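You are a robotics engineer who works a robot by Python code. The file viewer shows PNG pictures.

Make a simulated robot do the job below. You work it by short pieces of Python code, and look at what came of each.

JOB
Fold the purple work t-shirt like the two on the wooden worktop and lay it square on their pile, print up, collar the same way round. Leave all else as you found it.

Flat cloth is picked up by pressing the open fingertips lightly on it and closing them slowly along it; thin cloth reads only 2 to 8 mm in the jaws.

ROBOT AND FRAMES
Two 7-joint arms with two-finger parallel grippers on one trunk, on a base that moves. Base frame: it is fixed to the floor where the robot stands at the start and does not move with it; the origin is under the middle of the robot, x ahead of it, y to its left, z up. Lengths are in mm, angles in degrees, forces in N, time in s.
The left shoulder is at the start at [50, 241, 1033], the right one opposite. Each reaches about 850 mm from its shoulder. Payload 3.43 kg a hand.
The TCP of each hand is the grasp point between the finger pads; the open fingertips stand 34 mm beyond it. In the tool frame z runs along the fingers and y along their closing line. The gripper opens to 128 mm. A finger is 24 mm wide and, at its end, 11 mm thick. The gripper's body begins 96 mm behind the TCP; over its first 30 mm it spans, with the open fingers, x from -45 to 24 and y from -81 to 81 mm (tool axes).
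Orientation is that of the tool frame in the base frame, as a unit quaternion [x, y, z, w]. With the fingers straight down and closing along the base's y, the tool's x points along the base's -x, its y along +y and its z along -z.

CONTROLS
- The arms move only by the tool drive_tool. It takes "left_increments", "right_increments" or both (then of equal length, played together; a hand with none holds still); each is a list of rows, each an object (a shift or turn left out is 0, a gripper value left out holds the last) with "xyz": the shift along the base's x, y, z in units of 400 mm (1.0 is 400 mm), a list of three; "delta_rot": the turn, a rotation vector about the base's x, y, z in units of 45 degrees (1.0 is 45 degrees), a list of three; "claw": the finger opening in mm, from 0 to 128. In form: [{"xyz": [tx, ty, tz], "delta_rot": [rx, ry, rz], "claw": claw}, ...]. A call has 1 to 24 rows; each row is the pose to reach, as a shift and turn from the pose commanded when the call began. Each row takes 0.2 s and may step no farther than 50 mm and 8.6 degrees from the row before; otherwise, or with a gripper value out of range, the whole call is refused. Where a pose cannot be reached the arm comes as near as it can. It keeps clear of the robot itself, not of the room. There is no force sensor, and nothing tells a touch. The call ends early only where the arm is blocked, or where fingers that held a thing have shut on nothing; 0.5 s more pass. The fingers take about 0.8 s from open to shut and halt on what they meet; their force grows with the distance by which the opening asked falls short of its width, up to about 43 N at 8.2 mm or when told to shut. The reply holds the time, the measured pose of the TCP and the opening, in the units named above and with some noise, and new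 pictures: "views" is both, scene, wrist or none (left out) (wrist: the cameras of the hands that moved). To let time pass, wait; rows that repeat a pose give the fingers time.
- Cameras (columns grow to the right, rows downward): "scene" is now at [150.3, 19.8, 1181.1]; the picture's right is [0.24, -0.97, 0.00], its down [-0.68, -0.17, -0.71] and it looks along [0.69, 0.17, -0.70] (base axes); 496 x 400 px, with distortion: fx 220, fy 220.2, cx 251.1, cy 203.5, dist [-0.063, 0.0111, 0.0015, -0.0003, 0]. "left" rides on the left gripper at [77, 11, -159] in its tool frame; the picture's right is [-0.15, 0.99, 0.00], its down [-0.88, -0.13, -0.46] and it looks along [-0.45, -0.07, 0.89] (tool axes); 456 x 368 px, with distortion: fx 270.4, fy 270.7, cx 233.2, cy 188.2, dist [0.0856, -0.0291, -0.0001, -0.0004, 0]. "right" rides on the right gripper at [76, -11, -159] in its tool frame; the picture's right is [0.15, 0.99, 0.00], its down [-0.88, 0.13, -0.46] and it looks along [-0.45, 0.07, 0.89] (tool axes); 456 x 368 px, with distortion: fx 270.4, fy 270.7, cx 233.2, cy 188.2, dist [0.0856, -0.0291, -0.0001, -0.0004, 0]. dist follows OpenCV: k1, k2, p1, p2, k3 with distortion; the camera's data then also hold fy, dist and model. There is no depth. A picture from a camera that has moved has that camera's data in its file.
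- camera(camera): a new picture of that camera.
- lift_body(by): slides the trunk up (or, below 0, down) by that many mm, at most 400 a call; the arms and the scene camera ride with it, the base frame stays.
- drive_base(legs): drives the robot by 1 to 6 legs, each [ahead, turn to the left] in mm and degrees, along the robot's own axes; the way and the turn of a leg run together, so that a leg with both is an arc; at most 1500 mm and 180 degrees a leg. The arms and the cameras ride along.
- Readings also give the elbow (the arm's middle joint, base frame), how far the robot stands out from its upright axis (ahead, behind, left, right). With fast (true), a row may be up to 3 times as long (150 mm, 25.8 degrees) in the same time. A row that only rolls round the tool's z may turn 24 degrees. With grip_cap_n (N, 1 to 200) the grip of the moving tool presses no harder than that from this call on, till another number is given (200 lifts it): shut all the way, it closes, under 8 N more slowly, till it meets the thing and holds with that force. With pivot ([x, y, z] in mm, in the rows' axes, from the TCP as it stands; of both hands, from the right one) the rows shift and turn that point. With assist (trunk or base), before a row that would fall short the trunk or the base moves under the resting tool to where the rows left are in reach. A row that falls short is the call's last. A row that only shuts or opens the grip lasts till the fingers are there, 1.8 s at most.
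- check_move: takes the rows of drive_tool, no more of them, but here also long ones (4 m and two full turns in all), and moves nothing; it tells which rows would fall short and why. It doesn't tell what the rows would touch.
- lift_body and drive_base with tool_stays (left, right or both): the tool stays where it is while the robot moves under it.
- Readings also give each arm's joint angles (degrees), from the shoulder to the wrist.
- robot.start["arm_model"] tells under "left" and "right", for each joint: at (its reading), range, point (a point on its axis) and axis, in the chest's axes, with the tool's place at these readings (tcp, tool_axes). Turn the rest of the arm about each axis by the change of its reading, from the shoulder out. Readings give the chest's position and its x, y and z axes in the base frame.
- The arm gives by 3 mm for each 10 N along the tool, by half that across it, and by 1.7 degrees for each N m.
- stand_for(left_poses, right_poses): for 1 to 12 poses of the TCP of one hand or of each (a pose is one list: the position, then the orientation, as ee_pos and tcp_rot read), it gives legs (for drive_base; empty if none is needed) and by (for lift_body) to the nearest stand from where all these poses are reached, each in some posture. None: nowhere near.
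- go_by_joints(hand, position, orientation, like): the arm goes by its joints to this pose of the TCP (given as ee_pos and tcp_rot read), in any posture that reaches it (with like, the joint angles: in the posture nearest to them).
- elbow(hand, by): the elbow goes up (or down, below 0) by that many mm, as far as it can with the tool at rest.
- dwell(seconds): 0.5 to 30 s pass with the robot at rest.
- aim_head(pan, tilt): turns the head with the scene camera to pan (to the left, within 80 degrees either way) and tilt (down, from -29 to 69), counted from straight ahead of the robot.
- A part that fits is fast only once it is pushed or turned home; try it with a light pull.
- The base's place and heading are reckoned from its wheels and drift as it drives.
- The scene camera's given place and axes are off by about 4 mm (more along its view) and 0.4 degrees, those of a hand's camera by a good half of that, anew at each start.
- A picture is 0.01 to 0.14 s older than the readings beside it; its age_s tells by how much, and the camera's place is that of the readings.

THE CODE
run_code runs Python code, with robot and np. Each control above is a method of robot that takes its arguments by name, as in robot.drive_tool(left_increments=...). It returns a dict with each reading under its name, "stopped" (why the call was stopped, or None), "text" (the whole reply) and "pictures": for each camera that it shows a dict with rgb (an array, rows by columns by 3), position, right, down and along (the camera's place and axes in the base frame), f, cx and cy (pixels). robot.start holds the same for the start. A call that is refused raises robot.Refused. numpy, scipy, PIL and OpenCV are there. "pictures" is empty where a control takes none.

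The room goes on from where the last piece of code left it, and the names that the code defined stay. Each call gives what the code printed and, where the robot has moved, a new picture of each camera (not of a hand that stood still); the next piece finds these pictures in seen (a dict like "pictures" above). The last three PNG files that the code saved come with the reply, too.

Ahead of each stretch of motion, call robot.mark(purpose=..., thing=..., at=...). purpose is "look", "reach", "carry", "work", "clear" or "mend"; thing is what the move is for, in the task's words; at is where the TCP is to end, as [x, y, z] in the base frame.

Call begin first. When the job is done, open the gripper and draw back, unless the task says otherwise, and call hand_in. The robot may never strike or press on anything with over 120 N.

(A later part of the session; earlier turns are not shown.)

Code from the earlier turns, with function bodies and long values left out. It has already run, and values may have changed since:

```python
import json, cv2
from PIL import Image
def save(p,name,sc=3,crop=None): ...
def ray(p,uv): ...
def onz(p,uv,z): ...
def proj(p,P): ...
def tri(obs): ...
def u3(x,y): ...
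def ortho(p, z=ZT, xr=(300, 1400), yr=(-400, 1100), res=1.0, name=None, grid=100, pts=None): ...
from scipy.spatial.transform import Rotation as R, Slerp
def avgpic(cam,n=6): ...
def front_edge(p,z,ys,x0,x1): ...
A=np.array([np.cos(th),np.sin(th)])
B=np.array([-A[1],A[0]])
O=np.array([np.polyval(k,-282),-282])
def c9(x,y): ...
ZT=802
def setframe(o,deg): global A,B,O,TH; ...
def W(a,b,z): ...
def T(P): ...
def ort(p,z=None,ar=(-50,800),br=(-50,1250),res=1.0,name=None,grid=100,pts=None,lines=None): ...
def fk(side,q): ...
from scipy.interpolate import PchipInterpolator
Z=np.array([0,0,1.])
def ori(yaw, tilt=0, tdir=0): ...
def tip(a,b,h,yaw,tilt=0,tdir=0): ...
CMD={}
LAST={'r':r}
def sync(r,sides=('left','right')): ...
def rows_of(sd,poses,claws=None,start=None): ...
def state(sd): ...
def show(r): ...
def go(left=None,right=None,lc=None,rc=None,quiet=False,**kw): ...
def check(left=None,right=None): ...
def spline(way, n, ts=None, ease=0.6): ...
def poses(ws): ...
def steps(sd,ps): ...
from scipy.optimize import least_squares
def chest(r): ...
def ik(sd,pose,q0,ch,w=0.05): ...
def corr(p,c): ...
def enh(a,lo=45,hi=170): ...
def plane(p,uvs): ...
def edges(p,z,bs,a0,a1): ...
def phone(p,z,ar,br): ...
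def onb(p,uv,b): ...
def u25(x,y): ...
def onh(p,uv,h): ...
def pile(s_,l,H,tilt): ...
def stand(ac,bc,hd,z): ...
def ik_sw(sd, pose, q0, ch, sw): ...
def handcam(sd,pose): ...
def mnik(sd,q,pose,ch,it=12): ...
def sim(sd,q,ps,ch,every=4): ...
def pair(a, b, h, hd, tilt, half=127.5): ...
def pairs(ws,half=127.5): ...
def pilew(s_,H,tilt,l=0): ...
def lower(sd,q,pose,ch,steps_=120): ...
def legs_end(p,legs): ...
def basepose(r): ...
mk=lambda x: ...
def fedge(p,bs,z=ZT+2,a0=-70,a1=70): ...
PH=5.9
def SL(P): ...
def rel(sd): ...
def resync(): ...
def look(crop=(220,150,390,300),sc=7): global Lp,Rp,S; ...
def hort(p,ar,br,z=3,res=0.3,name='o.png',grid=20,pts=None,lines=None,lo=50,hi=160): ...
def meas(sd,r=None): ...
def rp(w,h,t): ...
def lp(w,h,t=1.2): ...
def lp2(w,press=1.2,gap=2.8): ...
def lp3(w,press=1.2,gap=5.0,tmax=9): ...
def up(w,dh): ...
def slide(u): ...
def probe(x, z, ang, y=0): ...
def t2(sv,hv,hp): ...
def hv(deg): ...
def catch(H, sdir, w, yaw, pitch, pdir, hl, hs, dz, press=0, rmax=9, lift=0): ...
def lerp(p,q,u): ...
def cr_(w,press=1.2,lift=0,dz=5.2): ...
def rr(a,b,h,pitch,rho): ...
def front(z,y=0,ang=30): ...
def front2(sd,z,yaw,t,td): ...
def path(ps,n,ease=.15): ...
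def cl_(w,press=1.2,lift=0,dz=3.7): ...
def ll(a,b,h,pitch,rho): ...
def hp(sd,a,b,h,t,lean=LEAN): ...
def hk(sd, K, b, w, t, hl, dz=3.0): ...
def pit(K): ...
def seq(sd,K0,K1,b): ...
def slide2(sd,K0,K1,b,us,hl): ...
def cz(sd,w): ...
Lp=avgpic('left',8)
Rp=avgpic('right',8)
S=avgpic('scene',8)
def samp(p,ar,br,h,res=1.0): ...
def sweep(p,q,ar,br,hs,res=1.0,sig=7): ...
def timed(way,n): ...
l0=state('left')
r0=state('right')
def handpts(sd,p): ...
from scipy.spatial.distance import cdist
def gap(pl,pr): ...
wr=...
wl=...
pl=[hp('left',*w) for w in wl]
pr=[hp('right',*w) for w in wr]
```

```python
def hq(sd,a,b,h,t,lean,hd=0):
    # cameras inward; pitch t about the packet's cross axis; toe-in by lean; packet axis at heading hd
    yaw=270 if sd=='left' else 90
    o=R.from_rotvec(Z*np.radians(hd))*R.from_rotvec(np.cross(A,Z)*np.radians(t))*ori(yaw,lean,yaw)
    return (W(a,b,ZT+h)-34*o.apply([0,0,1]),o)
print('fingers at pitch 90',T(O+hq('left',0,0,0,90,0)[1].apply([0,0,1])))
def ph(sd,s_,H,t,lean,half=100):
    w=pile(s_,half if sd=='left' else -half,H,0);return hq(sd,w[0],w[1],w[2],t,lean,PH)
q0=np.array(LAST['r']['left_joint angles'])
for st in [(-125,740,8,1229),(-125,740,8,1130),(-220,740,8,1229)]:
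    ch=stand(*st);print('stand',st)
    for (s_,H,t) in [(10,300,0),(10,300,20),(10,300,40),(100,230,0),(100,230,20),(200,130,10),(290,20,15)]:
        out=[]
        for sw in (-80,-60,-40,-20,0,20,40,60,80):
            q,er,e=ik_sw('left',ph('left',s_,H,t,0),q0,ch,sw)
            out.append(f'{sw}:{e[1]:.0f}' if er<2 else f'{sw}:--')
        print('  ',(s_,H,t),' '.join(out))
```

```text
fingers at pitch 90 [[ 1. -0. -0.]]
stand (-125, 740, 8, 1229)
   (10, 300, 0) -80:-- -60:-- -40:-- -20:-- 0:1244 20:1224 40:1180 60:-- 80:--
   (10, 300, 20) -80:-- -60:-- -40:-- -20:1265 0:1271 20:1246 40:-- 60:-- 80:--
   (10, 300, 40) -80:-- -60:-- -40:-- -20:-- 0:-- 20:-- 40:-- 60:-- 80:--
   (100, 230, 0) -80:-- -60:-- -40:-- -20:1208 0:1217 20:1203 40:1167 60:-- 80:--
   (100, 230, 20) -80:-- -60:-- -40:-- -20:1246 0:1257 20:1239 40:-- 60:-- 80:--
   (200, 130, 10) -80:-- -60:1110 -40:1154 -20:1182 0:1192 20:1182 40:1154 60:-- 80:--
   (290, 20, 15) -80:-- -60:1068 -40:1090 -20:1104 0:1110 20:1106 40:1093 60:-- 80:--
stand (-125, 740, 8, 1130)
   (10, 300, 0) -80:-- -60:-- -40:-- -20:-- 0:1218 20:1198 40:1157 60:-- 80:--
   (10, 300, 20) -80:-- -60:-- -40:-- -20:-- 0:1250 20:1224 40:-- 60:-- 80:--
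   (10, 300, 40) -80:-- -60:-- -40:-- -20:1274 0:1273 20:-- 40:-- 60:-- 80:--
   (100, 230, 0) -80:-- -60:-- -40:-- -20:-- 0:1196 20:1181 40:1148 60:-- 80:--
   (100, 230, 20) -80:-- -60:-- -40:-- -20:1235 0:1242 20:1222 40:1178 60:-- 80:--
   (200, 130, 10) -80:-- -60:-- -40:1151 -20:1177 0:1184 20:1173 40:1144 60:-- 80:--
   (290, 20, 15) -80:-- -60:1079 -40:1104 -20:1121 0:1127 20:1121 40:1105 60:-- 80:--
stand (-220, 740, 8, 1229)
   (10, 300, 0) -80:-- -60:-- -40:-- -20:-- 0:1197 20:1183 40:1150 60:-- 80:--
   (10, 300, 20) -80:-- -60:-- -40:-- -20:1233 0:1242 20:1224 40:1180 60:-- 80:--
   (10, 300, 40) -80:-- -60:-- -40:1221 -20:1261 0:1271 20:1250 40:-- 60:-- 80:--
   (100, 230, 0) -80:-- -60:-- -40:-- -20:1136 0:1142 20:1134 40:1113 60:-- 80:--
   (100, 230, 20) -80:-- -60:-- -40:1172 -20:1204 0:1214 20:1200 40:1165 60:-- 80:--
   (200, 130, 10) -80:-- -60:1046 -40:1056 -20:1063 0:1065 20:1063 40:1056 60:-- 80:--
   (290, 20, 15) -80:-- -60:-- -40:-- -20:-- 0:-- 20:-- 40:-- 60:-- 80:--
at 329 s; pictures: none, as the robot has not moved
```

```python
def simq(sd,q,ps,ch):
    out=[]
    for p in ps:
        q,er,e=mnik(sd,q,p,ch);out.append((q.copy(),er,e))
    return out
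def rel(p,chA,chB):
    # the pose p at stand chA, as it is when the robot stands at chB with the same joints
    M=chB[1]@chA[1].T;return (chB[0]+M@(p[0]-chA[0]),R.from_matrix(M)*p[1])
def trial(lL,lR,st,cs=(-560,617,0,1120),tend=18,t0=0,verbose=True):
    res={}
    chC=stand(*cs);chF=stand(*st);chN=chest(LAST['r']);chC2=stand(cs[0],cs[1],cs[2],st[3])
    for sd,ln,bb in (('left',lL,728),('right',lR,526)):
        q=np.array(LAST['r'][sd+'_joint angles'])
        p0=rel(CMD[sd],chN,chC)
        o1=simq(sd,q,path([p0,hq(sd,-80,bb,10,90,ln),hq(sd,-12,bb,0,90,ln)],20),chC)
        hov=ph(sd,-20,320,t0,ln)
        o2=simq(sd,o1[-1][0],path([hq(sd,-12,bb,0,90,ln),hq(sd,-5,bb,120,55,ln),hq(sd,0,bb,250,25,ln)],12),chC)
        o2+=simq(sd,o2[-1][0],[hq(sd,0,bb,250,25,ln)]*3,chC2)
        o3=simq(sd,o2[-1][0],path([hq(sd,0,bb,250,25,ln),hq(sd,-20,bb+10,350,10,ln),rel(hov,chF,chC2)],14),chC2)
        lay=path([hov,ph(sd,20,275,t0,ln),ph(sd,110,200,t0,ln),ph(sd,200,115,max(t0,tend-14),ln),ph(sd,285,20,tend,ln)],20)
        o4=simq(sd,o3[-1][0],[hov]+lay,chF)
        res[sd]=o4
        if verbose:
            for nm,o in (('clamp',o1),('lift',o2),('hover',o3),('lay',o4)):
                print('  ',sd,nm,'err',round(max(x[1] for x in o)),'q',o[-1][0].round().astype(int).tolist(),'elbow b max',round(max(x[2][1] for x in o)) if nm=='lay' else '')
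    return res
for lL,lR,st,te in [(-15,25,(-137,700,12,1229),20),(-15,25,(-137,700,12,1140),20),(-20,30,(-137,685,12,1140),20),(-20,30,(-125,720,8,1140),18)]:
    print(lL,lR,st,te,'gap',gap([hq('left',0,728,0,90,lL)],[hq('right',0,526,0,90,lR)]));res=trial(lL,lR,st,tend=te)
    print('   elbow',[int(x[2][1]) for x in res['left']])
```

```text
-15 25 (-137, 700, 12, 1229) 20 gap [20.]
   left clamp err 52 q [82, -7, -144, 95, -161, 113, 60] elbow b max 
   left lift err 0 q [117, 15, -113, 92, -93, 82, -12] elbow b max 
   left hover err 0 q [129, 43, -106, 102, -70, 107, -42] elbow b max 
   left lay err 0 q [83, 6, -114, 28, -93, 59, -64] elbow b max 1177
   right clamp err 13 q [-7, 18, -22, 104, -131, 0, -125] elbow b max 
   right lift err 0 q [52, 20, -25, 103, -126, 103, -51] elbow b max 
   right hover err 0 q [78, 3, -41, 98, -100, 113, 1] elbow b max 
   right lay err 0 q [69, -8, -53, 22, -120, 55, -68] elbow b max 592
   elbow [1177, 1175, 1172, 1169, 1164, 1159, 1152, 1144, 1135, 1126, 1119, 1110, 1101, 1091, 1081, 1074, 1067, 1059, 1050, 1039, 1025]
-15 25 (-137, 700, 12, 1140) 20 gap [20.]
   left clamp err 52 q [82, -7, -144, 95, -161, 113, 60] elbow b max 
   left lift err 0 q [123, 15, -108, 87, -86, 89, -20] elbow b max 
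   left hover err 0 q [139, 37, -108, 89, -63, 114, -49] elbow b max 
   left lay err 0 q [95, 10, -118, 39, -88, 65, -62] elbow b max 1148
   right clamp err 13 q [-7, 18, -22, 104, -131, 0, -125] elbow b max 
   right lift err 0 q [65, 17, -23, 98, -122, 111, -47] elbow b max 
   right hover err 0 q [95, 4, -44, 86, -88, 112, 1] elbow b max 
   right lay err 0 q [75, -2, -60, 37, -115, 65, -57] elbow b max 562
   elbow [1148, 1147, 1146, 1144, 1141, 1136, 1130, 1123, 1115, 1108, 1102, 1096, 1088, 1081, 1073, 1070, 1066, 1062, 1058, 1053, 1047]
-20 30 (-137, 685, 12, 1140) 20 gap [34.]
   left clamp err 54 q [79, -6, -142, 90, -161, 113, 58] elbow b max 
   left lift err 0 q [118, 13, -102, 84, -92, 98, -20] elbow b max 
   left hover err 0 q [141, 35, -112, 90, -65, 114, -51] elbow b max 
   left lay err 0 q [95, 8, -122, 35, -89, 66, -61] elbow b max 1127
   right clamp err 0 q [-3, 26, -28, 102, -154, -3, -94] elbow b max 
   right lift err 0 q [62, 18, -20, 98, -119, 110, -50] elbow b max 
   right hover err 0 q [90, 2, -39, 88, -93, 111, 1] elbow b max 
   right lay err 0 q [73, -3, -52, 34, -116, 63, -63] elbow b max 554
   elbow [1126, 1126, 1124, 1122, 1118, 1114, 1108, 1100, 1093, 1086, 1079, 1073, 1065, 1057, 1049, 1045, 1041, 1037, 1032, 1026, 1019]
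-20 30 (-125, 720, 8, 1140) 18 gap [34.]
   left clamp err 54 q [79, -6, -142, 90, -161, 113, 58] elbow b max 
   left lift err 0 q [118, 13, -102, 84, -92, 98, -20] elbow b max 
   left hover err 0 q [146, 37, -114, 96, -60, 114, -43] elbow b max 
   left lay err 0 q [100, 14, -126, 50, -88, 68, -51] elbow b max 1157
   right clamp err 0 q [-3, 26, -28, 102, -154, -3, -94] elbow b max 
   right lift err 0 q [62, 18, -20, 98, -119, 110, -50] elbow b max 
   right hover err 0 q [90, 3, -39, 92, -89, 111, 1] elbow b max 
   right lay err 0 q [73, -3, -53, 36, -113, 66, -64] elbow b max 564
   elbow [1157, 1156, 1155, 1153, 1150, 1146, 1141, 1135, 1128, 1122, 1116, 1109, 1102, 1094, 1087, 1084, 1080, 1077, 1073, 1069, 1064]
at 329 s; pictures: none, as the robot has not moved
```

```python
chN=chest(LAST['r'])
for lL,lR in [(-18,28)]:
  for cs in [(-560,597,12,1120),(-620,590,12,1120),(-680,583,12,1120),(-620,590,12,1000),(-680,583,12,1000),(-620,582,16,1120)]:
    for t in (90,78):
        chC=stand(*cs);s=''
        for sd,ln,bb in (('left',lL,728),('right',lR,526)):
            q=np.array(LAST['r'][sd+'_joint angles']);p0=rel(CMD[sd],chN,chC)
            o1=simq(sd,q,path([p0,hq(sd,-80,bb-80*np.tan(np.radians(abs(ln))),15,t,ln),hq(sd,-12,bb,0,t,ln)],20),chC)
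            s+=f" {sd} err {max(x[1] for x in o1):.0f} q {o1[-1][0].round().astype(int).tolist()} el {o1[-1][2].round().astype(int).tolist()}"
        print(cs,t,s)
```

```text
(-560, 597, 12, 1120) 90  left err 31 q [82, -15, -142, 87, -161, 105, 55] el [-257, 811, 1064] right err 24 q [-19, 19, -11, 110, -158, -3, -98] el [-516, 261, 835]
(-560, 597, 12, 1120) 78  left err 0 q [86, -10, -140, 94, -163, 99, 49] el [-253, 842, 1082] right err 28 q [-18, 18, -8, 119, -162, 18, -88] el [-514, 265, 833]
(-620, 590, 12, 1120) 90  left err 29 q [82, -15, -143, 75, -163, 94, 52] el [-318, 806, 1061] right err 7 q [-7, 20, -13, 101, -163, -1, -90] el [-518, 264, 826]
(-620, 590, 12, 1120) 78  left err 0 q [86, -10, -140, 83, -163, 87, 47] el [-313, 834, 1083] right err 0 q [-6, 20, -11, 109, -163, 19, -83] el [-510, 260, 828]
(-680, 583, 12, 1120) 90  left err 28 q [79, -17, -144, 60, -163, 81, 48] el [-381, 791, 1049] right err 0 q [5, 20, -17, 90, -163, -2, -86] el [-518, 266, 830]
(-680, 583, 12, 1120) 78  left err 0 q [84, -11, -141, 68, -162, 76, 43] el [-374, 819, 1073] right err 0 q [6, 23, -17, 98, -163, 17, -77] el [-508, 254, 836]
(-620, 590, 12, 1000) 90  left err 0 q [99, -10, -139, 93, -162, 97, 51] el [-312, 835, 1031] right err 39 q [-5, 12, -3, 121, -152, 25, -104] el [-514, 299, 696]
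(-620, 590, 12, 1000) 78  left err 0 q [103, -4, -131, 98, -155, 89, 40] el [-317, 863, 1055] right err 27 q [2, 23, -8, 125, -163, 42, -76] el [-469, 253, 715]
(-680, 583, 12, 1000) 90  left err 0 q [97, -11, -141, 80, -162, 85, 49] el [-371, 822, 1022] right err 14 q [7, 22, -12, 109, -163, 20, -83] el [-503, 261, 715]
(-680, 583, 12, 1000) 78  left err 0 q [98, -3, -128, 84, -158, 80, 32] el [-374, 861, 1032] right err 0 q [14, 30, -17, 113, -163, 37, -67] el [-467, 229, 741]
(-620, 582, 16, 1120) 90  left err 30 q [82, -19, -145, 72, -161, 90, 52] el [-334, 797, 1066] right err 19 q [-11, 18, -8, 103, -162, -1, -92] el [-517, 263, 826]
(-620, 582, 16, 1120) 78  left err 0 q [86, -13, -141, 80, -163, 84, 46] el [-330, 828, 1084] right err 20 q [-10, 19, -6, 112, -163, 19, -84] el [-511, 261, 827]
at 329 s; pictures: none, as the robot has not moved
```

```python
def wristd(sd,p,ch):
    w=p[0]-236*p[1].apply([0,0,1]);s=ch[0]+ch[1]@np.array([50,241 if sd=='left' else -241,0]);return np.linalg.norm(w-s)
def mintilt(sd,ln,ch,s_=287,H=20,lim=592):
    for t in range(0,60):
        if wristd(sd,ph(sd,s_,H,t,ln),ch)<lim: return t
    return 99
qh=np.array([129,43,-106,102,-70,107,-42.])
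for lL,lR in [(0,18),(-8,24),(-8,32)]:
    for st in [(-125,680,8),(-137,660,12),(-137,690,12),(-148,640,16),(-148,670,16)]:
        for zc in (1140,1229):
            ch=stand(*st,zc);o=[]
            for sw in (10,25,40,50,60):
                q,er,e=ik_sw('left',ph('left',-10,310,0,lL),qh,ch,sw);o.append(f'{sw}:{e[1]:.0f}' if er<2 else f'{sw}:--')
            print((lL,lR),st,zc,'tilt L,R',mintilt('left',lL,ch),mintilt('right',lR,ch),' '.join(o))
```

```text
(0, 18) (-125, 680, 8) 1140 tilt L,R 15 28 10:1170 25:1145 40:-- 50:-- 60:--
(0, 18) (-125, 680, 8) 1229 tilt L,R 17 34 10:1194 25:1168 40:-- 50:-- 60:--
(0, 18) (-137, 660, 12) 1140 tilt L,R 23 30 10:1144 25:1121 40:-- 50:-- 60:--
(0, 18) (-137, 660, 12) 1229 tilt L,R 26 36 10:1169 25:1146 40:-- 50:-- 60:--
(0, 18) (-137, 690, 12) 1140 tilt L,R 21 25 10:1169 25:1147 40:1114 50:-- 60:--
(0, 18) (-137, 690, 12) 1229 tilt L,R 24 29 10:1194 25:1171 40:1138 50:-- 60:--
(0, 18) (-148, 640, 16) 1140 tilt L,R 31 31 10:1115 25:1094 40:1065 50:-- 60:--
(0, 18) (-148, 640, 16) 1229 tilt L,R 35 38 10:1142 25:1121 40:1089 50:-- 60:--
(0, 18) (-148, 670, 16) 1140 tilt L,R 29 26 10:1140 25:1120 40:1090 50:-- 60:--
(0, 18) (-148, 670, 16) 1229 tilt L,R 33 31 10:1167 25:1146 40:1114 50:-- 60:--
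(-8, 24) (-125, 680, 8) 1140 tilt L,R 14 26 10:1163 25:1139 40:1107 50:-- 60:--
(-8, 24) (-125, 680, 8) 1229 tilt L,R 17 32 10:1186 25:1162 40:-- 50:-- 60:--
(-8, 24) (-137, 660, 12) 1140 tilt L,R 22 27 10:1137 25:1115 40:1083 50:-- 60:--
(-8, 24) (-137, 660, 12) 1229 tilt L,R 25 34 10:1162 25:1139 40:1104 50:-- 60:--
(-8, 24) (-137, 690, 12) 1140 tilt L,R 20 23 10:1160 25:1139 40:1107 50:-- 60:--
(-8, 24) (-137, 690, 12) 1229 tilt L,R 23 28 10:1184 25:1163 40:1128 50:-- 60:--
(-8, 24) (-148, 640, 16) 1140 tilt L,R 29 29 10:1108 25:1088 40:1059 50:-- 60:--
(-8, 24) (-148, 640, 16) 1229 tilt L,R 34 35 10:1135 25:1114 40:1082 50:-- 60:--
(-8, 24) (-148, 670, 16) 1140 tilt L,R 28 23 10:1131 25:1112 40:1083 50:1059 60:--
(-8, 24) (-148, 670, 16) 1229 tilt L,R 32 29 10:1158 25:1137 40:1105 50:1081 60:--
(-8, 32) (-125, 680, 8) 1140 tilt L,R 14 25 10:1163 25:1139 40:1107 50:-- 60:--
(-8, 32) (-125, 680, 8) 1229 tilt L,R 17 31 10:1186 25:1162 40:-- 50:-- 60:--
(-8, 32) (-137, 660, 12) 1140 tilt L,R 22 26 10:1137 25:1115 40:1083 50:-- 60:--
(-8, 32) (-137, 660, 12) 1229 tilt L,R 25 33 10:1162 25:1139 40:1104 50:-- 60:--
(-8, 32) (-137, 690, 12) 1140 tilt L,R 20 21 10:1160 25:1139 40:1107 50:-- 60:--
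(-8, 32) (-137, 690, 12) 1229 tilt L,R 23 27 10:1184 25:1163 40:1128 50:-- 60:--
(-8, 32) (-148, 640, 16) 1140 tilt L,R 29 26 10:1108 25:1088 40:1059 50:-- 60:--
(-8, 32) (-148, 640, 16) 1229 tilt L,R 34 34 10:1135 25:1114 40:1082 50:-- 60:--
(-8, 32) (-148, 670, 16) 1140 tilt L,R 28 22 10:1131 25:1112 40:1083 50:1059 60:--
(-8, 32) (-148, 670, 16) 1229 tilt L,R 32 28 10:1158 25:1137 40:1105 50:1081 60:--
at 329 s; pictures: none, as the robot has not moved
```

```python
def swivel(sd,q):
    t,Rm,pts,_=fk(sd,q);sg=1 if sd=='left' else -1;S_=np.array([50,241*sg,0]);w=t-236*Rm[:,2];u=(w-S_)/np.linalg.norm(w-S_)
    o=np.cross(Z,u)*sg;o/=np.linalg.norm(o);up=np.cross(u,o)*sg;e=pts[3]-S_
    return np.degrees(np.arctan2(e@up,e@o))
def trial2(lL,lR,st,cs,tend,tc=90,sw=None,t0=0):
    chC=stand(*cs);chF=stand(*st);res={}
    for sd,ln,bb in (('left',lL,728),('right',lR,526)):
        q=np.array(LAST['r'][sd+'_joint angles']);p0=rel(CMD[sd],chN,chC)
        o1=simq(sd,q,path([p0,hq(sd,-80,bb-70*np.tan(np.radians(abs(ln))),10,tc,ln),hq(sd,-12,bb,0,tc,ln)],20),chC)
        hov=ph(sd,-20,320,t0,ln)
        o2=simq(sd,o1[-1][0],path([hq(sd,-12,bb,0,tc,ln),hq(sd,0,bb,120,58,ln),hq(sd,10,bb,250,30,ln),hq(sd,-20,bb+10,350,12,ln),rel(hov,chF,chC)],30),chC)
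        q=o2[-1][0]
        if sw is not None and sd=='left': q,er,e=ik_sw(sd,hov,q,chF,sw)
        lay=path([hov,ph(sd,20,275,t0,ln),ph(sd,110,200,t0,ln),ph(sd,200,115,max(t0,tend-20),ln),ph(sd,285,20,tend,ln),ph(sd,340,50,tend+15,ln)],24)
        o4=simq(sd,q,[hov]+lay,chF);res[sd]=o4
        for nm,o in (('clamp',o1),('hover',o2),('lay',o4)):
            print('  ',sd,nm,'err',round(max(x[1] for x in o)),'q',o[-1][0].round().astype(int).tolist(),'sw',round(swivel(sd,o[-1][0])))
        if sd=='left': print('   elbow',[int(x[2][1]) for x in o4]);print('   sw',[int(swivel(sd,x[0])) for x in o4])
        print('   hover in clamp stand',T(rel(hov,chF,chC)[0])[0].round())
for cs,tc in (((-590,617,0,1121),90),((-590,617,0,1121),82)):
    print(cs,tc);trial2(0,20,(-146,672,15,1121),cs,28,tc,sw=38)
```

```text
(-590, 617, 0, 1121) 90
   left clamp err 143 q [86, 12, -117, 104, -160, 97, 29] sw 15
   left hover err 128 q [142, 37, -115, 75, -54, 109, -64] sw 17
   left lay err 0 q [103, 14, -141, 44, -53, 27, -77] sw 49
   elbow [1091, 1091, 1091, 1090, 1087, 1084, 1080, 1074, 1068, 1062, 1059, 1055, 1051, 1045, 1040, 1046, 1050, 1053, 1055, 1055, 1056, 1056, 1056, 1056, 1055]
   sw [38, 38, 39, 40, 41, 41, 42, 43, 44, 45, 45, 45, 45, 46, 46, 46, 46, 46, 47, 47, 47, 47, 48, 48, 49]
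   hover in clamp stand [-134.  887. 1190.]
   right clamp err 16 q [-6, 8, -17, 100, -131, 2, -133] sw -82
   right hover err 50 q [103, 1, -49, 74, -86, 113, -1] sw -27
   right lay err 0 q [78, 2, -74, 45, -130, 50, -41] sw -19
   hover in clamp stand [-167.  678. 1188.]
(-590, 617, 0, 1121) 82
   left clamp err 110 q [86, 16, -118, 107, -161, 92, 27] sw 15
   left hover err 93 q [146, 35, -123, 75, -49, 106, -67] sw 24
   left lay err 0 q [103, 14, -141, 44, -53, 27, -77] sw 49
   elbow [1091, 1091, 1091, 1090, 1087, 1084, 1080, 1074, 1068, 1062, 1059, 1055, 1051, 1045, 1040, 1046, 1050, 1053, 1055, 1055, 1056, 1056, 1056, 1056, 1055]
   sw [38, 38, 39, 40, 41, 41, 42, 43, 44, 45, 45, 45, 45, 46, 46, 46, 46, 46, 47, 47, 47, 47, 48, 48, 49]
   hover in clamp stand [-134.  887. 1190.]
   right clamp err 28 q [-6, 2, -12, 106, -154, 18, -112] sw -89
   right hover err 15 q [103, 1, -49, 74, -86, 113, -1] sw -27
   right lay err 0 q [78, 2, -74, 45, -130, 50, -41] sw -19
   hover in clamp stand [-167.  678. 1188.]
at 329 s; pictures: none, as the robot has not moved
```

```python
chC=stand(-590,617,0,1121)
for sd,ln,bb in (('left',0,728),('right',20,526)):
    for tc in (90,75,60,30):
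        o=[]
        for sw in (-100,-80,-60,-40,-20,0,20):
            best=None
            for q0_ in ([40,20,-60,100,-120,40,-40],[0,10,-20,100,-100,10,-100],[80,20,-110,100,-140,80,20]):
                q,er,e=ik_sw(sd,hq(sd,-12,bb,0 if tc>70 else (100 if tc>50 else 250),tc,ln),np.array(q0_,float),chC,sw)
                if best is None or er<best[1]: best=(q,er)
            o.append(f'{sw}:{best[0][4:].round().astype(int).tolist()}' if best[1]<2 else f'{sw}:--')
        print(sd,tc,' '.join(o))
pl=[rel(p,chC,chN) for p in path([rel(CMD['left'],chN,chC),hq('left',-80,728,10,90,0),hq('left',-12,728,0,90,0)],16)]
pr=[rel(p,chC,chN) for p in path([rel(CMD['right'],chN,chC),hq('right',-80,501,10,90,20),hq('right',-12,526,0,90,20)],16)]
c=check(pl,pr);print({k:v for k,v in c.items() if k not in ('pictures','text')})
```

```text
left 90 -100:-- -80:-- -60:-- -40:[-63, -63, -171] -20:[-53, -76, -162] 0:[-41, -88, -152] 20:[-28, -96, -139]
left 75 -100:-- -80:-- -60:-- -40:-- -20:-- 0:[-21, -83, -160] 20:[-11, -88, -144]
left 60 -100:-- -80:-- -60:-- -40:-- -20:-- 0:[-163, 84, 4] 20:[-157, 78, 21]
left 30 -100:-- -80:-- -60:-- -40:-- -20:[-115, 106, -30] 0:[-101, 92, -26] 20:[-88, 77, -25]
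right 90 -100:[-105, 16, -171] -80:[-160, 2, -104] -60:[-79, -15, -171] -40:[-74, -30, -163] -20:[-68, -45, -155] 0:[-61, -59, -146] 20:[-52, -71, -137]
right 75 -100:[-155, 33, -117] -80:-- -60:-- -40:-- -20:-- 0:[-35, -52, -158] 20:[-33, -61, -142]
right 60 -100:-- -80:-- -60:[-163, 69, -61] -40:[-162, 64, -42] -20:[-162, 58, -22] 0:-- 20:--
right 30 -100:-- -80:-- -60:[-130, 113, -49] -40:[-114, 100, -41] -20:[-101, 86, -36] 0:[-89, 70, -35] 20:[-74, 55, -37]
left hand would fall short: row 9, 10, 11, 12, 13, 14, 15, 16 (row 9: joint 3, 5 at its end (1 is at the shoulder); short by 5.0 mm and 4.0 degrees; another posture of the arm reaches the last pose; with assist the robot looks for a place from which the rows are in reach)
right hand would fall short: row 8, 9, 10, 11, 12, 13, 14, 15, 16 (row 8: joint 5 at its end (1 is at the shoulder); short by 7.0 mm and 6.0 degrees; another posture of the arm reaches the last pose; with assist the robot looks for a place from which the rows are in reach)
{'stopped': None, 'left hand would fall short': 'row 9, 10, 11, 12, 13, 14, 15, 16 (row 9: joint 3, 5 at its end (1 is at the shoulder); short by 5.0 mm and 4.0 degrees; another posture of the arm reaches the last pose; with assist the robot looks for a place from which the rows are in reach)', 'right hand would fall short': 'row 8, 9, 10, 11, 12, 13, 14, 15, 16 (row 8: joint 5 at its end (1 is at the shoulder); short by 7.0 mm and 6.0 degrees; another posture of the arm reaches the last pose; with assist the robot looks for a place from which the rows are in reach)'}
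at 329 s; pictures: scene
```

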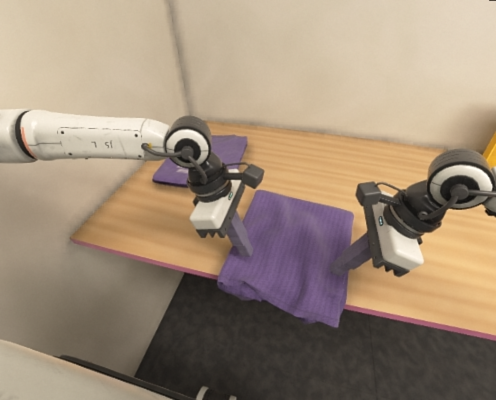

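```python
def ho(sd,a,b,h,t,lean,hd=0):
    # as hq, but the camera on the outer side
    p,o=hq(sd,a,b,h,t,lean,hd);return p,o*R.from_rotvec([0,0,np.pi])
def po(sd,s_,H,t,lean,half=96):
    w=pile(s_,half if sd=='left' else -half,H,0);return ho(sd,w[0],w[1],w[2],t,lean,PH)
def trial3(lL,lR,st,cs,tend,tc=95,sw0=(10,0),sw=None,t0=0):
    chC=stand(*cs);chF=stand(*st);res={}
    for sd,ln,bb,s0 in (('left',lL,715,sw0[0]),('right',lR,523,sw0[1])):
        pre=ho(sd,-85,bb-73*np.tan(np.radians(abs(ln))),-10,tc,ln)
        q,er,e=ik_sw(sd,pre,np.array([70,20,-90,100,-40,-80,30.]),chC,s0);res[sd+'pre']=q
        print('  ',sd,'pre',round(er),q.round().astype(int).tolist(),e.round())
        o1=simq(sd,q,path([pre,ho(sd,-12,bb,0,tc,ln)],5),chC)
        hov=po(sd,-20,320,t0,ln)
        o2=simq(sd,o1[-1][0],path([ho(sd,-12,bb,0,tc,ln),ho(sd,0,bb,120,60,ln),ho(sd,10,bb,250,30,ln),ho(sd,-20,bb+10,350,12,ln),rel(hov,chF,chC)],30),chC)
        q=o2[-1][0]
        if sw is not None and sd=='left': q,er,e=ik_sw(sd,hov,q,chF,sw)
        lay=path([hov,po(sd,20,275,t0,ln),po(sd,110,200,t0,ln),po(sd,200,115,max(t0,tend-20),ln),po(sd,285,20,tend,ln),po(sd,340,50,tend+15,ln)],24)
        o4=simq(sd,q,[hov]+lay,chF);res[sd]=o4
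        for nm,o in (('clamp',o1),('hover',o2),('lay',o4)):
            Q=np.array([x[0] for x in o])
            print('  ',sd,nm,'err',round(max(x[1] for x in o)),'q',o[-1][0].round().astype(int).tolist(),'sw',round(swivel(sd,o[-1][0])),'min',Q.min(0).round().astype(int).tolist(),'max',Q.max(0).round().astype(int).tolist())
        if sd=='left': print('   elbow in lift',[int(x[2][1]) for x in o2[::2]]);print('   elbow',[int(x[2][1]) for x in o4])
    return res
for cs,s0 in (((-590,617,0,1121),(10,0)),((-620,617,0,1121),(20,10))):
    print(cs,s0);res=trial3(-10,15,(-146,672,15,1121),cs,28,95,s0,sw=None)
```

```text
(-590, 617, 0, 1121) (10, 0)
   left pre 16 [60, 9, -129, 94, -28, -114, 38] [-279.  893.  956.]
   left clamp err 0 q [61, 12, -123, 87, -28, -105, 37] sw 8 min [58, 10, -126, 87, -31, -114, 35] max [61, 12, -123, 92, -28, -105, 37]
   left hover err 0 q [139, 34, -109, 78, 118, -113, -59] sw 17 min [64, 5, -122, 46, -25, -113, -59] max [139, 34, -73, 113, 118, -97, 34]
   left lay err 0 q [98, 14, -122, 45, 83, -40, -50] sw 30 min [97, 13, -122, 39, 83, -113, -75] max [139, 34, -109, 78, 118, -40, -50]
   elbow in lift [914, 931, 946, 958, 965, 966, 959, 944, 921, 889, 862, 881, 916, 957, 997]
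   elbow [1117, 1117, 1116, 1114, 1110, 1105, 1099, 1091, 1082, 1074, 1069, 1063, 1056, 1049, 1042, 1048, 1052, 1054, 1055, 1055, 1055, 1055, 1054, 1054, 1053]
   right pre 0 [44, 41, -109, 104, -69, -76, 32] [-374.  187.  939.]
   right clamp err 0 q [49, 35, -105, 95, -62, -69, 34] sw 0 min [45, 35, -108, 95, -67, -75, 33] max [49, 40, -105, 103, -62, -69, 34]
   right hover err 0 q [121, 4, -76, 67, 117, -100, -8] sw 5 min [51, 4, -104, 58, -57, -102, -46] max [121, 46, -76, 122, 117, -61, 30]
   right lay err 0 q [91, -3, -105, 39, 73, -44, -31] sw 15 min [90, -5, -105, 35, 73, -100, -42] max [121, 5, -76, 67, 117, -44, -8]
(-620, 617, 0, 1121) (20, 10)
   left pre 5 [67, 3, -137, 90, -15, -114, 47] [-291.  862.  984.]
   left clamp err 0 q [70, 5, -135, 81, -13, -103, 48] sw 25 min [67, 3, -136, 81, -15, -113, 47] max [70, 5, -135, 88, -13, -103, 48]
   left hover err 0 q [138, 34, -108, 78, 117, -114, -59] sw 17 min [73, -3, -133, 29, -11, -114, -60] max [138, 34, -90, 107, 117, -83, 45]
   left lay err 0 q [97, 14, -121, 45, 83, -41, -50] sw 30 min [97, 13, -121, 39, 83, -114, -75] max [138, 34, -108, 78, 117, -41, -50]
   elbow in lift [879, 898, 916, 933, 945, 951, 946, 930, 903, 859, 823, 858, 904, 952, 996]
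   elbow [1118, 1118, 1117, 1115, 1111, 1106, 1100, 1092, 1083, 1075, 1070, 1064, 1057, 1050, 1043, 1048, 1052, 1055, 1056, 1056, 1055, 1055, 1055, 1055, 1054]
   right pre 0 [54, 37, -118, 100, -62, -79, 38] [-368.  203.  960.]
   right clamp err 0 q [58, 31, -114, 90, -56, -71, 41] sw 10 min [54, 31, -117, 90, -61, -78, 38] max [58, 36, -114, 99, -56, -71, 41]
   right hover err 0 q [129, 5, -89, 67, 128, -93, -12] sw 20 min [60, 5, -113, 45, -51, -97, -55] max [129, 43, -89, 116, 128, -51, 37]
   right lay err 0 q [95, -5, -119, 39, 86, -39, -29] sw 30 min [94, -5, -119, 35, 86, -93, -44] max [129, 5, -89, 67, 128, -39, -12]
at 329 s; pictures: none, as the robot has not moved
```

```python
def fkpose(sd,q,ch):
    t,Rm,pts,_=fk(sd,q);return (ch[0]+ch[1]@t,R.from_matrix(ch[1]@Rm))
def tipof(p): return T(p[0]+34*p[1].apply([0,0,1]))[0]-[0,0,ZT]
def trans(sd,q0,q1,p0,p1,ch,bulge,n=60):
    out=[];Q=[];q=np.array(q0,float);t0,t1=tipof(p0),tipof(p1);s0,s1=swivel(sd,q0),swivel(sd,q1)
    f0,f1=fkpose(sd,q0,ch),fkpose(sd,q1,ch)
    for u in np.linspace(0,1,n+1):
        qw=(1-u)*np.array(q0[4:])+u*np.array(q1[4:]);tt=(1-u)*t0+u*t1+np.array(bulge)*np.sin(np.pi*u);sw=(1-u)*s0+u*s1
        f=lambda x:np.r_[tipof(fkpose(sd,np.r_[x,qw],ch))-tt,2*(swivel(sd,np.r_[x,qw])-sw)]
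        q=np.r_[least_squares(f,q[:4]).x,qw];p=fkpose(sd,q,ch)
        o=R.from_rotvec((1-u)*(p0[1]*f0[1].inv()).as_rotvec()+u*(p1[1]*f1[1].inv()).as_rotvec())*p[1]
        out.append((W(tt[0],tt[1],ZT+tt[2])-34*o.apply([0,0,1]),o));Q.append(q)
    return out,np.array(Q)
chC=stand(-600,600,8,1121);TR={}
for sd,ln,bb,s0,bl in (('left',-10,715,-20,(0,45,10)),('right',15,523,-15,(0,-45,10))):
    pre=ho(sd,-88,bb-76*np.tan(np.radians(abs(ln))),-8,90,ln)
    q1,er,e=ik_sw(sd,pre,np.array([50,20,-90,100,-50,-80,30.]),chC,s0)
    q0=np.array(LAST['r'][sd+'_joint angles']);p0=rel(CMD[sd],chN,chC)
    ps,Q=trans(sd,q0,q1,p0,pre,chC,bl);TR[sd]=ps
    print(sd,round(er),q1.round(),'tot rot',sum(np.degrees((ps[i+1][1]*ps[i][1].inv()).magnitude()) for i in range(60)))
    for i in range(0,61,10):
        pts=fk(sd,Q[i])[2];print('   ',Q[i].round().astype(int).tolist(),'tip',tipof(ps[i]).round(),'wrist(chest)',pts[5].round(),'elbow',T(chC[0]+chC[1]@pts[3])[0].round())
pl=path(TR['left'],24,ease=0);pr=path(TR['right'],24,ease=0);print(gap(pl,pr))
def rest(sd,ln,bb): return [ho(sd,-12,bb,0,90,ln),ho(sd,0,bb,120,60,ln),ho(sd,0,bb,250,35,ln),ho(sd,-30,bb+10,350,20,ln)]
c=check([rel(p,chC,chN) for p in path(TR['left'],20,ease=0)+rest('left',-10,715)],[rel(p,chC,chN) for p in path(TR['right'],20,ease=0)+rest('right',15,523)])
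```

```text
left 0 [  46.   14. -107.   95.  -46.  -97.   19.] tot rot 174.20811990994213
    [98, 45, -102, 115, -80, 66, -23] tip [-209.  749.   51.] wrist(chest) [407. 176. -11.] elbow [-383. 1081. 1151.]
    [78, 67, -93, 119, -74, 38, -16] tip [-189.  764.   46.] wrist(chest) [380. 295. -88.] elbow [-487. 1139. 1090.]
    [26, 71, -56, 121, -69, 11, -9] tip [-169.  772.   40.] wrist(chest) [ 317.  324. -183.] elbow [-563. 1139. 1020.]
    [16, 64, -59, 123, -63, -16, -2] tip [-149.  770.   32.] wrist(chest) [ 271.  281. -239.] elbow [-570. 1120.  977.]
    [30, 55, -81, 121, -57, -43, 5] tip [-128.  756.   20.] wrist(chest) [ 253.  217. -264.] elbow [-518. 1099.  953.]
    [42, 39, -99, 115, -51, -70, 12] tip [-108.  732.    7.] wrist(chest) [ 247.  137. -285.] elbow [-442. 1047.  932.]
    [46, 14, -107, 95, -46, -97, 19] tip [-88. 702.  -8.] wrist(chest) [ 251.   20. -327.] elbow [-380.  934.  904.]
right 0 [ 24.  48. -85. 112. -69. -69.  23.] tot rot 164.52063917981735
    [100, 45, -104, 114, -79, 64, -24] tip [-182.  565.   51.] wrist(chest) [ 409. -177.  -11.] elbow [-259.  198. 1157.]
    [86, 69, -100, 121, -77, 42, -16] tip [-166.  532.   46.] wrist(chest) [ 371. -300.  -70.] elbow [-350.  107. 1109.]
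    [9, 78, -35, 125, -76, 20, -9] tip [-151.  505.   40.] wrist(chest) [ 303. -357. -152.] elbow [-447.   75. 1047.]
    [-20, 67, -19, 126, -74, -2, -1] tip [-135.  489.   32.] wrist(chest) [ 245. -343. -220.] elbow [-503.   84.  996.]
    [-13, 62, -36, 125, -72, -24, 7] tip [-119.  484.   20.] wrist(chest) [ 221. -301. -260.] elbow [-498.  100.  966.]
    [6, 58, -62, 121, -70, -47, 15] tip [-104.  491.    7.] wrist(chest) [ 218. -254. -290.] elbow [-454.  121.  944.]
    [24, 48, -85, 112, -69, -69, 23] tip [-88. 503.  -8.] wrist(chest) [ 225. -201. -327.] elbow [-397.  164.  920.]
[130. 168. 182. 188. 195. 202. 209. 216. 224. 232. 238. 242. 244. 246.
 247. 248. 248. 247. 242. 234. 222. 197. 159. 117.]
right hand would fall short: row 24 (row 24: joint 7 at its end (1 is at the shoulder); short by 70.0 mm and 233.0 degrees; another posture of the arm reaches the last pose; with assist the robot looks for a place from which the rows are in reach)
at 329 s; pictures: scene
```

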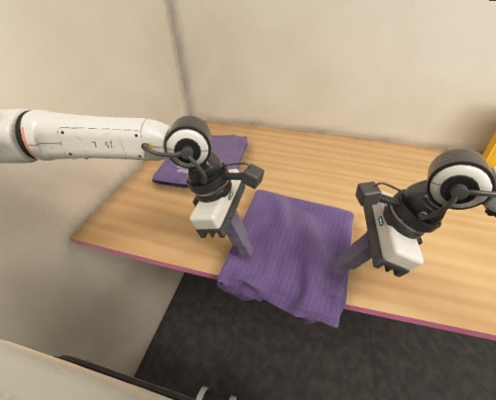

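```python
def elbmax(p,ch,sd='left'):
    w=p[0]-236*p[1].apply([0,0,1]);s=ch[0]+ch[1]@np.array([50,241,0]);d=np.linalg.norm(w-s);u=(w-s)/d
    L1,L2=L12;x=(d*d+L1*L1-L2*L2)/(2*d);rr=np.sqrt(max(0,L1*L1-x*x))
    return T(s+u*x)[0][1]+rr*np.sqrt(1-(u@B)**2)
pts=fk('left',np.array(LAST['r']['left_joint angles']))[2];L12=(np.linalg.norm(pts[3]-pts[1]),np.linalg.norm(pts[5]-pts[3]));print(L12,elbmax(CMD['left'],chN))
bp=basepose(LAST['r']);print(bp)
e_=legs_end(bp,[(-275,10)]);print(e_)
chC=stand(*e_,1121)
for blL,blR in (((30,-50,25),(20,-45,20)),((50,-70,40),(20,-60,20))):
    TR={}
    for sd,ln,bb,s0,bl in (('left',-10,715,-20,blL),('right',15,523,-15,blR)):
        pre=ho(sd,-88,bb-76*np.tan(np.radians(abs(ln))),-8,90,ln)
        q1,er,e=ik_sw(sd,pre,np.array([50,20,-90,100,-50,-80,30.]),chC,s0)
        q0=np.array(LAST['r'][sd+'_joint angles']);p0=rel(CMD[sd],chN,chC)
        ps,Q=trans(sd,q0,q1,p0,pre,chC,bl);TR[sd]=ps
        o=simq(sd,q0,ps,chC)
        print(sd,round(er),q1.round(),'sim end',o[-1][0].round(),'err',round(max(x[1] for x in o)),'tot rot',round(sum(np.degrees((ps[i+1][1]*ps[i][1].inv()).magnitude()) for i in range(60))))
        print('   tips',[tipof(p).round().astype(int).tolist() for p in ps[::10]])
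        if sd=='left': print('   elbow bound',[int(elbmax(p,chC)) for p in ps[::5]],'sim',[int(x[2][1]) for x in o[::5]])
    pl=path(TR['left'],24,ease=0);pr=path(TR['right'],24,ease=0);print(gap(pl,pr))
```

```text
(np.float64(310.66192454684375), np.float64(300.705841461793)) 1064.875390417901
[-370.41915653  617.50956046   -0.37018039]
[-644.17406318  595.34035948    9.62981961]
left 0 [  46.   12. -102.   87.  -45.  -88.   19.] sim end [ 20.  10. -67.  87. -70. -65.   4.] err 0 tot rot 172
   tips [[-258, 755, 51], [-214, 721, 54], [-175, 694, 53], [-143, 678, 47], [-119, 676, 33], [-101, 686, 14], [-88, 702, -8]]
   elbow bound [1085, 1103, 1113, 1116, 1113, 1105, 1093, 1077, 1058, 1036, 1008, 973, 924] sim [1082, 1102, 1113, 1116, 1113, 1103, 1087, 1068, 1045, 1018, 986, 946, 894]
right 0 [ 24.  47. -78. 108. -66. -63.  24.] sim end [-19.  -1.  -5. 108. -24.   2. -68.] err 0 tot rot 165
   tips [[-225, 572, 51], [-193, 538, 51], [-162, 510, 49], [-137, 492, 42], [-116, 487, 29], [-101, 492, 12], [-88, 503, -8]]
[122. 152. 155. 153. 152. 151. 151. 152. 153. 154. 155. 155. 153. 152.
 152. 152. 154. 157. 161. 166. 170. 163. 144. 117.]
left 0 [  46.   12. -102.   87.  -45.  -88.   19.] sim end [ 23.  11. -72.  87. -67. -69.   6.] err 0 tot rot 172
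   tips [[-258, 755, 51], [-204, 711, 61], [-158, 677, 66], [-123, 658, 62], [-101, 659, 46], [-91, 676, 22], [-88, 702, -8]]
   elbow bound [1085, 1099, 1107, 1107, 1103, 1093, 1080, 1064, 1045, 1024, 999, 968, 924] sim [1082, 1098, 1106, 1107, 1102, 1092, 1077, 1058, 1038, 1014, 985, 950, 903]
right 0 [ 24.  47. -78. 108. -66. -63.  24.] sim end [-19.  -0.  -6. 108.  -9.   2. -83.] err 0 tot rot 165
   tips [[-225, 572, 51], [-193, 531, 51], [-162, 497, 49], [-137, 477, 42], [-116, 474, 29], [-101, 484, 12], [-88, 503, -8]]
[121. 150. 152. 149. 147. 146. 145. 146. 147. 146. 145. 145. 147. 148.
 149. 151. 154. 158. 162. 167. 172. 164. 144. 117.]
at 329 s; pictures: none, as the robot has not moved
```

```python
def jl(sd,q0,q1,ch,n=10): return [fkpose(sd,np.array(q0)*(1-u)+np.array(q1)*u,ch) for u in np.linspace(0,1,n+1)]
def armpts(sd,q,ch):
    p=fkpose(sd,q,ch);pts=ch[0]+fk(sd,q)[2]@ch[1].T
    seg=np.vstack([np.linspace(pts[3],pts[5],8),np.linspace(pts[5],p[0]-150*p[1].apply([0,0,1]),3)])
    return handpts(sd,p),seg
def armgap(ql,qr,ch):
    hl,sl=armpts('left',ql,ch);hr,sr=armpts('right',qr,ch)
    return min(cdist(hl,hr).min(),cdist(hl,sr).min()-55,cdist(sl,hr).min()-55,cdist(sl,sr).min()-110)
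Q0={sd:np.array(LAST['r'][sd+'_joint angles']) for sd in ('left','right')};Q1={}
for sd,ln,bb,s0 in (('left',-10,715,-20),('right',15,523,-15)):
    pre=ho(sd,-88,bb-76*np.tan(np.radians(abs(ln))),-8,90,ln)
    Q1[sd]=ik_sw(sd,pre,np.array([50,20,-90,100,-50,-80,30.]),chC,s0)[0]
    print(sd,[tipof(p).round().astype(int).tolist() for p in jl(sd,Q0[sd],Q1[sd],chC)])
U=np.linspace(0,1,11);I=lambda sd,u:Q0[sd]*(1-u)+Q1[sd]*u
print('left first',[int(armgap(I('left',u),Q0['right'],chC)) for u in U],[int(armgap(Q1['left'],I('right',u),chC)) for u in U])
print('right first',[int(armgap(Q0['left'],I('right',u),chC)) for u in U],[int(armgap(I('left',u),Q1['right'],chC)) for u in U])
```

```text
left [[-257, 757, 51], [-241, 681, 48], [-221, 617, 56], [-195, 570, 71], [-162, 541, 87], [-127, 532, 97], [-94, 542, 97], [-68, 568, 85], [-55, 607, 61], [-61, 653, 29], [-88, 702, -8]]
right [[-224, 572, 51], [-235, 629, 44], [-237, 676, 48], [-230, 710, 58], [-211, 729, 70], [-185, 731, 77], [-153, 716, 78], [-123, 684, 68], [-98, 636, 49], [-85, 574, 23], [-88, 503, -8]]
left first [94, 68, 25, 7, 11, 23, 26, 20, 23, 31, 48] [48, 9, -1, 6, 8, 10, 12, 24, 43, 75, 102]
right first [94, 84, 60, 33, 23, 35, 71, 113, 159, 192, 234] [234, 156, 90, 50, 47, 70, 68, 75, 92, 103, 102]
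at 329 s; pictures: none, as the robot has not moved
```

```python
def rows_of(sd,poses,claws=None,start=None):
    p0,o0=start or CMD[sd];out=[];prev=np.zeros(3)
    for i,(p,o) in enumerate(poses):
        v=(o*o0.inv()).as_rotvec();n=np.linalg.norm(v)
        if n>1e-6:
            v2=v*(n-2*np.pi)/n
            if np.linalg.norm(v2-prev)<np.linalg.norm(v-prev): v=v2
        prev=v
        row={'xyz':((p-p0)/400).tolist(),'delta_rot':(np.degrees(v)/45).tolist()}
        if claws is not None and claws[i] is not None: row['claw']=float(claws[i])
        out.append(row)
    return out
def roll(p,d): return (p[0],p[1]*R.from_rotvec([0,0,np.radians(d)]))
for sg in (1,-1):
    L=path(TR['left'],16,ease=0);Rr=path(TR['right'],16,ease=0)
    L+=[roll(L[-1],sg*d) for d in np.arange(1,9)*25];Rr+=[roll(Rr[-1],-sg*d) for d in np.arange(1,9)*25]
    try:
        c=robot.check_move(left_increments=rows_of('left',[rel(p,chC,chN) for p in L]),right_increments=rows_of('right',[rel(p,chC,chN) for p in Rr]));print(sg,c['text'])
    except robot.Refused as e: print('refused',e)
L=path(TR['left'],16,ease=0);Rr=path(TR['right'],16,ease=0);chF=stand(-146,672,15,1121)
L+=rest('left',-10,715)+[rel(po('left',-20,320,8,-10),chF,chC),rel(po('left',150,160,8,-10),chF,chC),rel(po('left',285,20,28,-10),chF,chC),rel(po('left',340,50,43,-10),chF,chC)]
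Rr+=rest('right',15,523)+[rel(po('right',-20,320,8,15),chF,chC),rel(po('right',150,160,8,15),chF,chC),rel(po('right',285,20,28,15),chF,chC),rel(po('right',340,50,43,15),chF,chC)]
c=check([rel(p,chC,chN) for p in L],[rel(p,chC,chN) for p in Rr])
```

```text
1 every row is in reach
-1 left hand would fall short: row 23, 24 (row 23: joint 7 at its end (1 is at the shoulder); short by 0.0 mm and 12.0 degrees; another posture of the arm reaches the last pose; with assist the robot looks for a place from which the rows are in reach)
left hand would fall short: row 20 (row 20: the arm would meet the robot's body; short by 4.0 mm and 1.0 degrees; another posture of the arm reaches the last pose; with assist the robot looks for a place from which the rows are in reach)
at 329 s; pictures: scene
```

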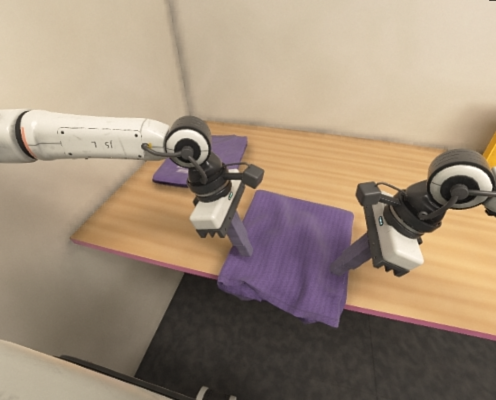

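```python
l0=state('left')
wl=timed([[0,*l0,0,18],[2,33,725,26,0,18],[3,32,727,12,0,18],[4,32,727,5.6,0,18],[5,32,727,5.5,0,18],[7,22,723,5.5,0,18],[9,12,719,5.5,0,18],[10,12,719,6,0,18],[11,12,718,22,0,18],[13,20,708,58,0,18]],13)
pl=[hp('left',*w) for w in wl];print(steps('left',pl))
robot.mark(purpose='work',thing='folded purple t-shirt (slide its corner over the edge for the grasp)',at=pl[8][0].tolist())
r=go(pl,None)
look(crop=None)
hort(Lp,(-80,200),(430,800),z=12,res=0.35,name='o1.png')
hort(Rp,(-80,200),(430,800),z=12,res=0.35,name='o2.png')
hort(S,(-100,360),(400,830),z=10,res=0.42,name='o.png',lo=40,hi=170)
```

```text
(np.float64(20.534027424869233), np.float64(0.0))
t 332.4 stopped None chest z 1121.0
left tip [ 20.5 708.6  57.8] cmd [ 20. 708.  58.] rot err 0.3 grip 0.0 q [99.4, 46.3, -101.7, 118.7, -80.7, 65.8, -20.0] elbow [ -91. 1068. 1154.]
right tip [ 38.6 522.1  51.7] cmd [ 38. 522.  52.] rot err 0.2 grip 0.0 q [100.2, 44.5, -104.2, 114.0, -78.7, 64.0, -24.4] elbow [ -91.  171. 1158.]
at 333 s; pictures: scene, left, o1.png, o2.png, o.png
```

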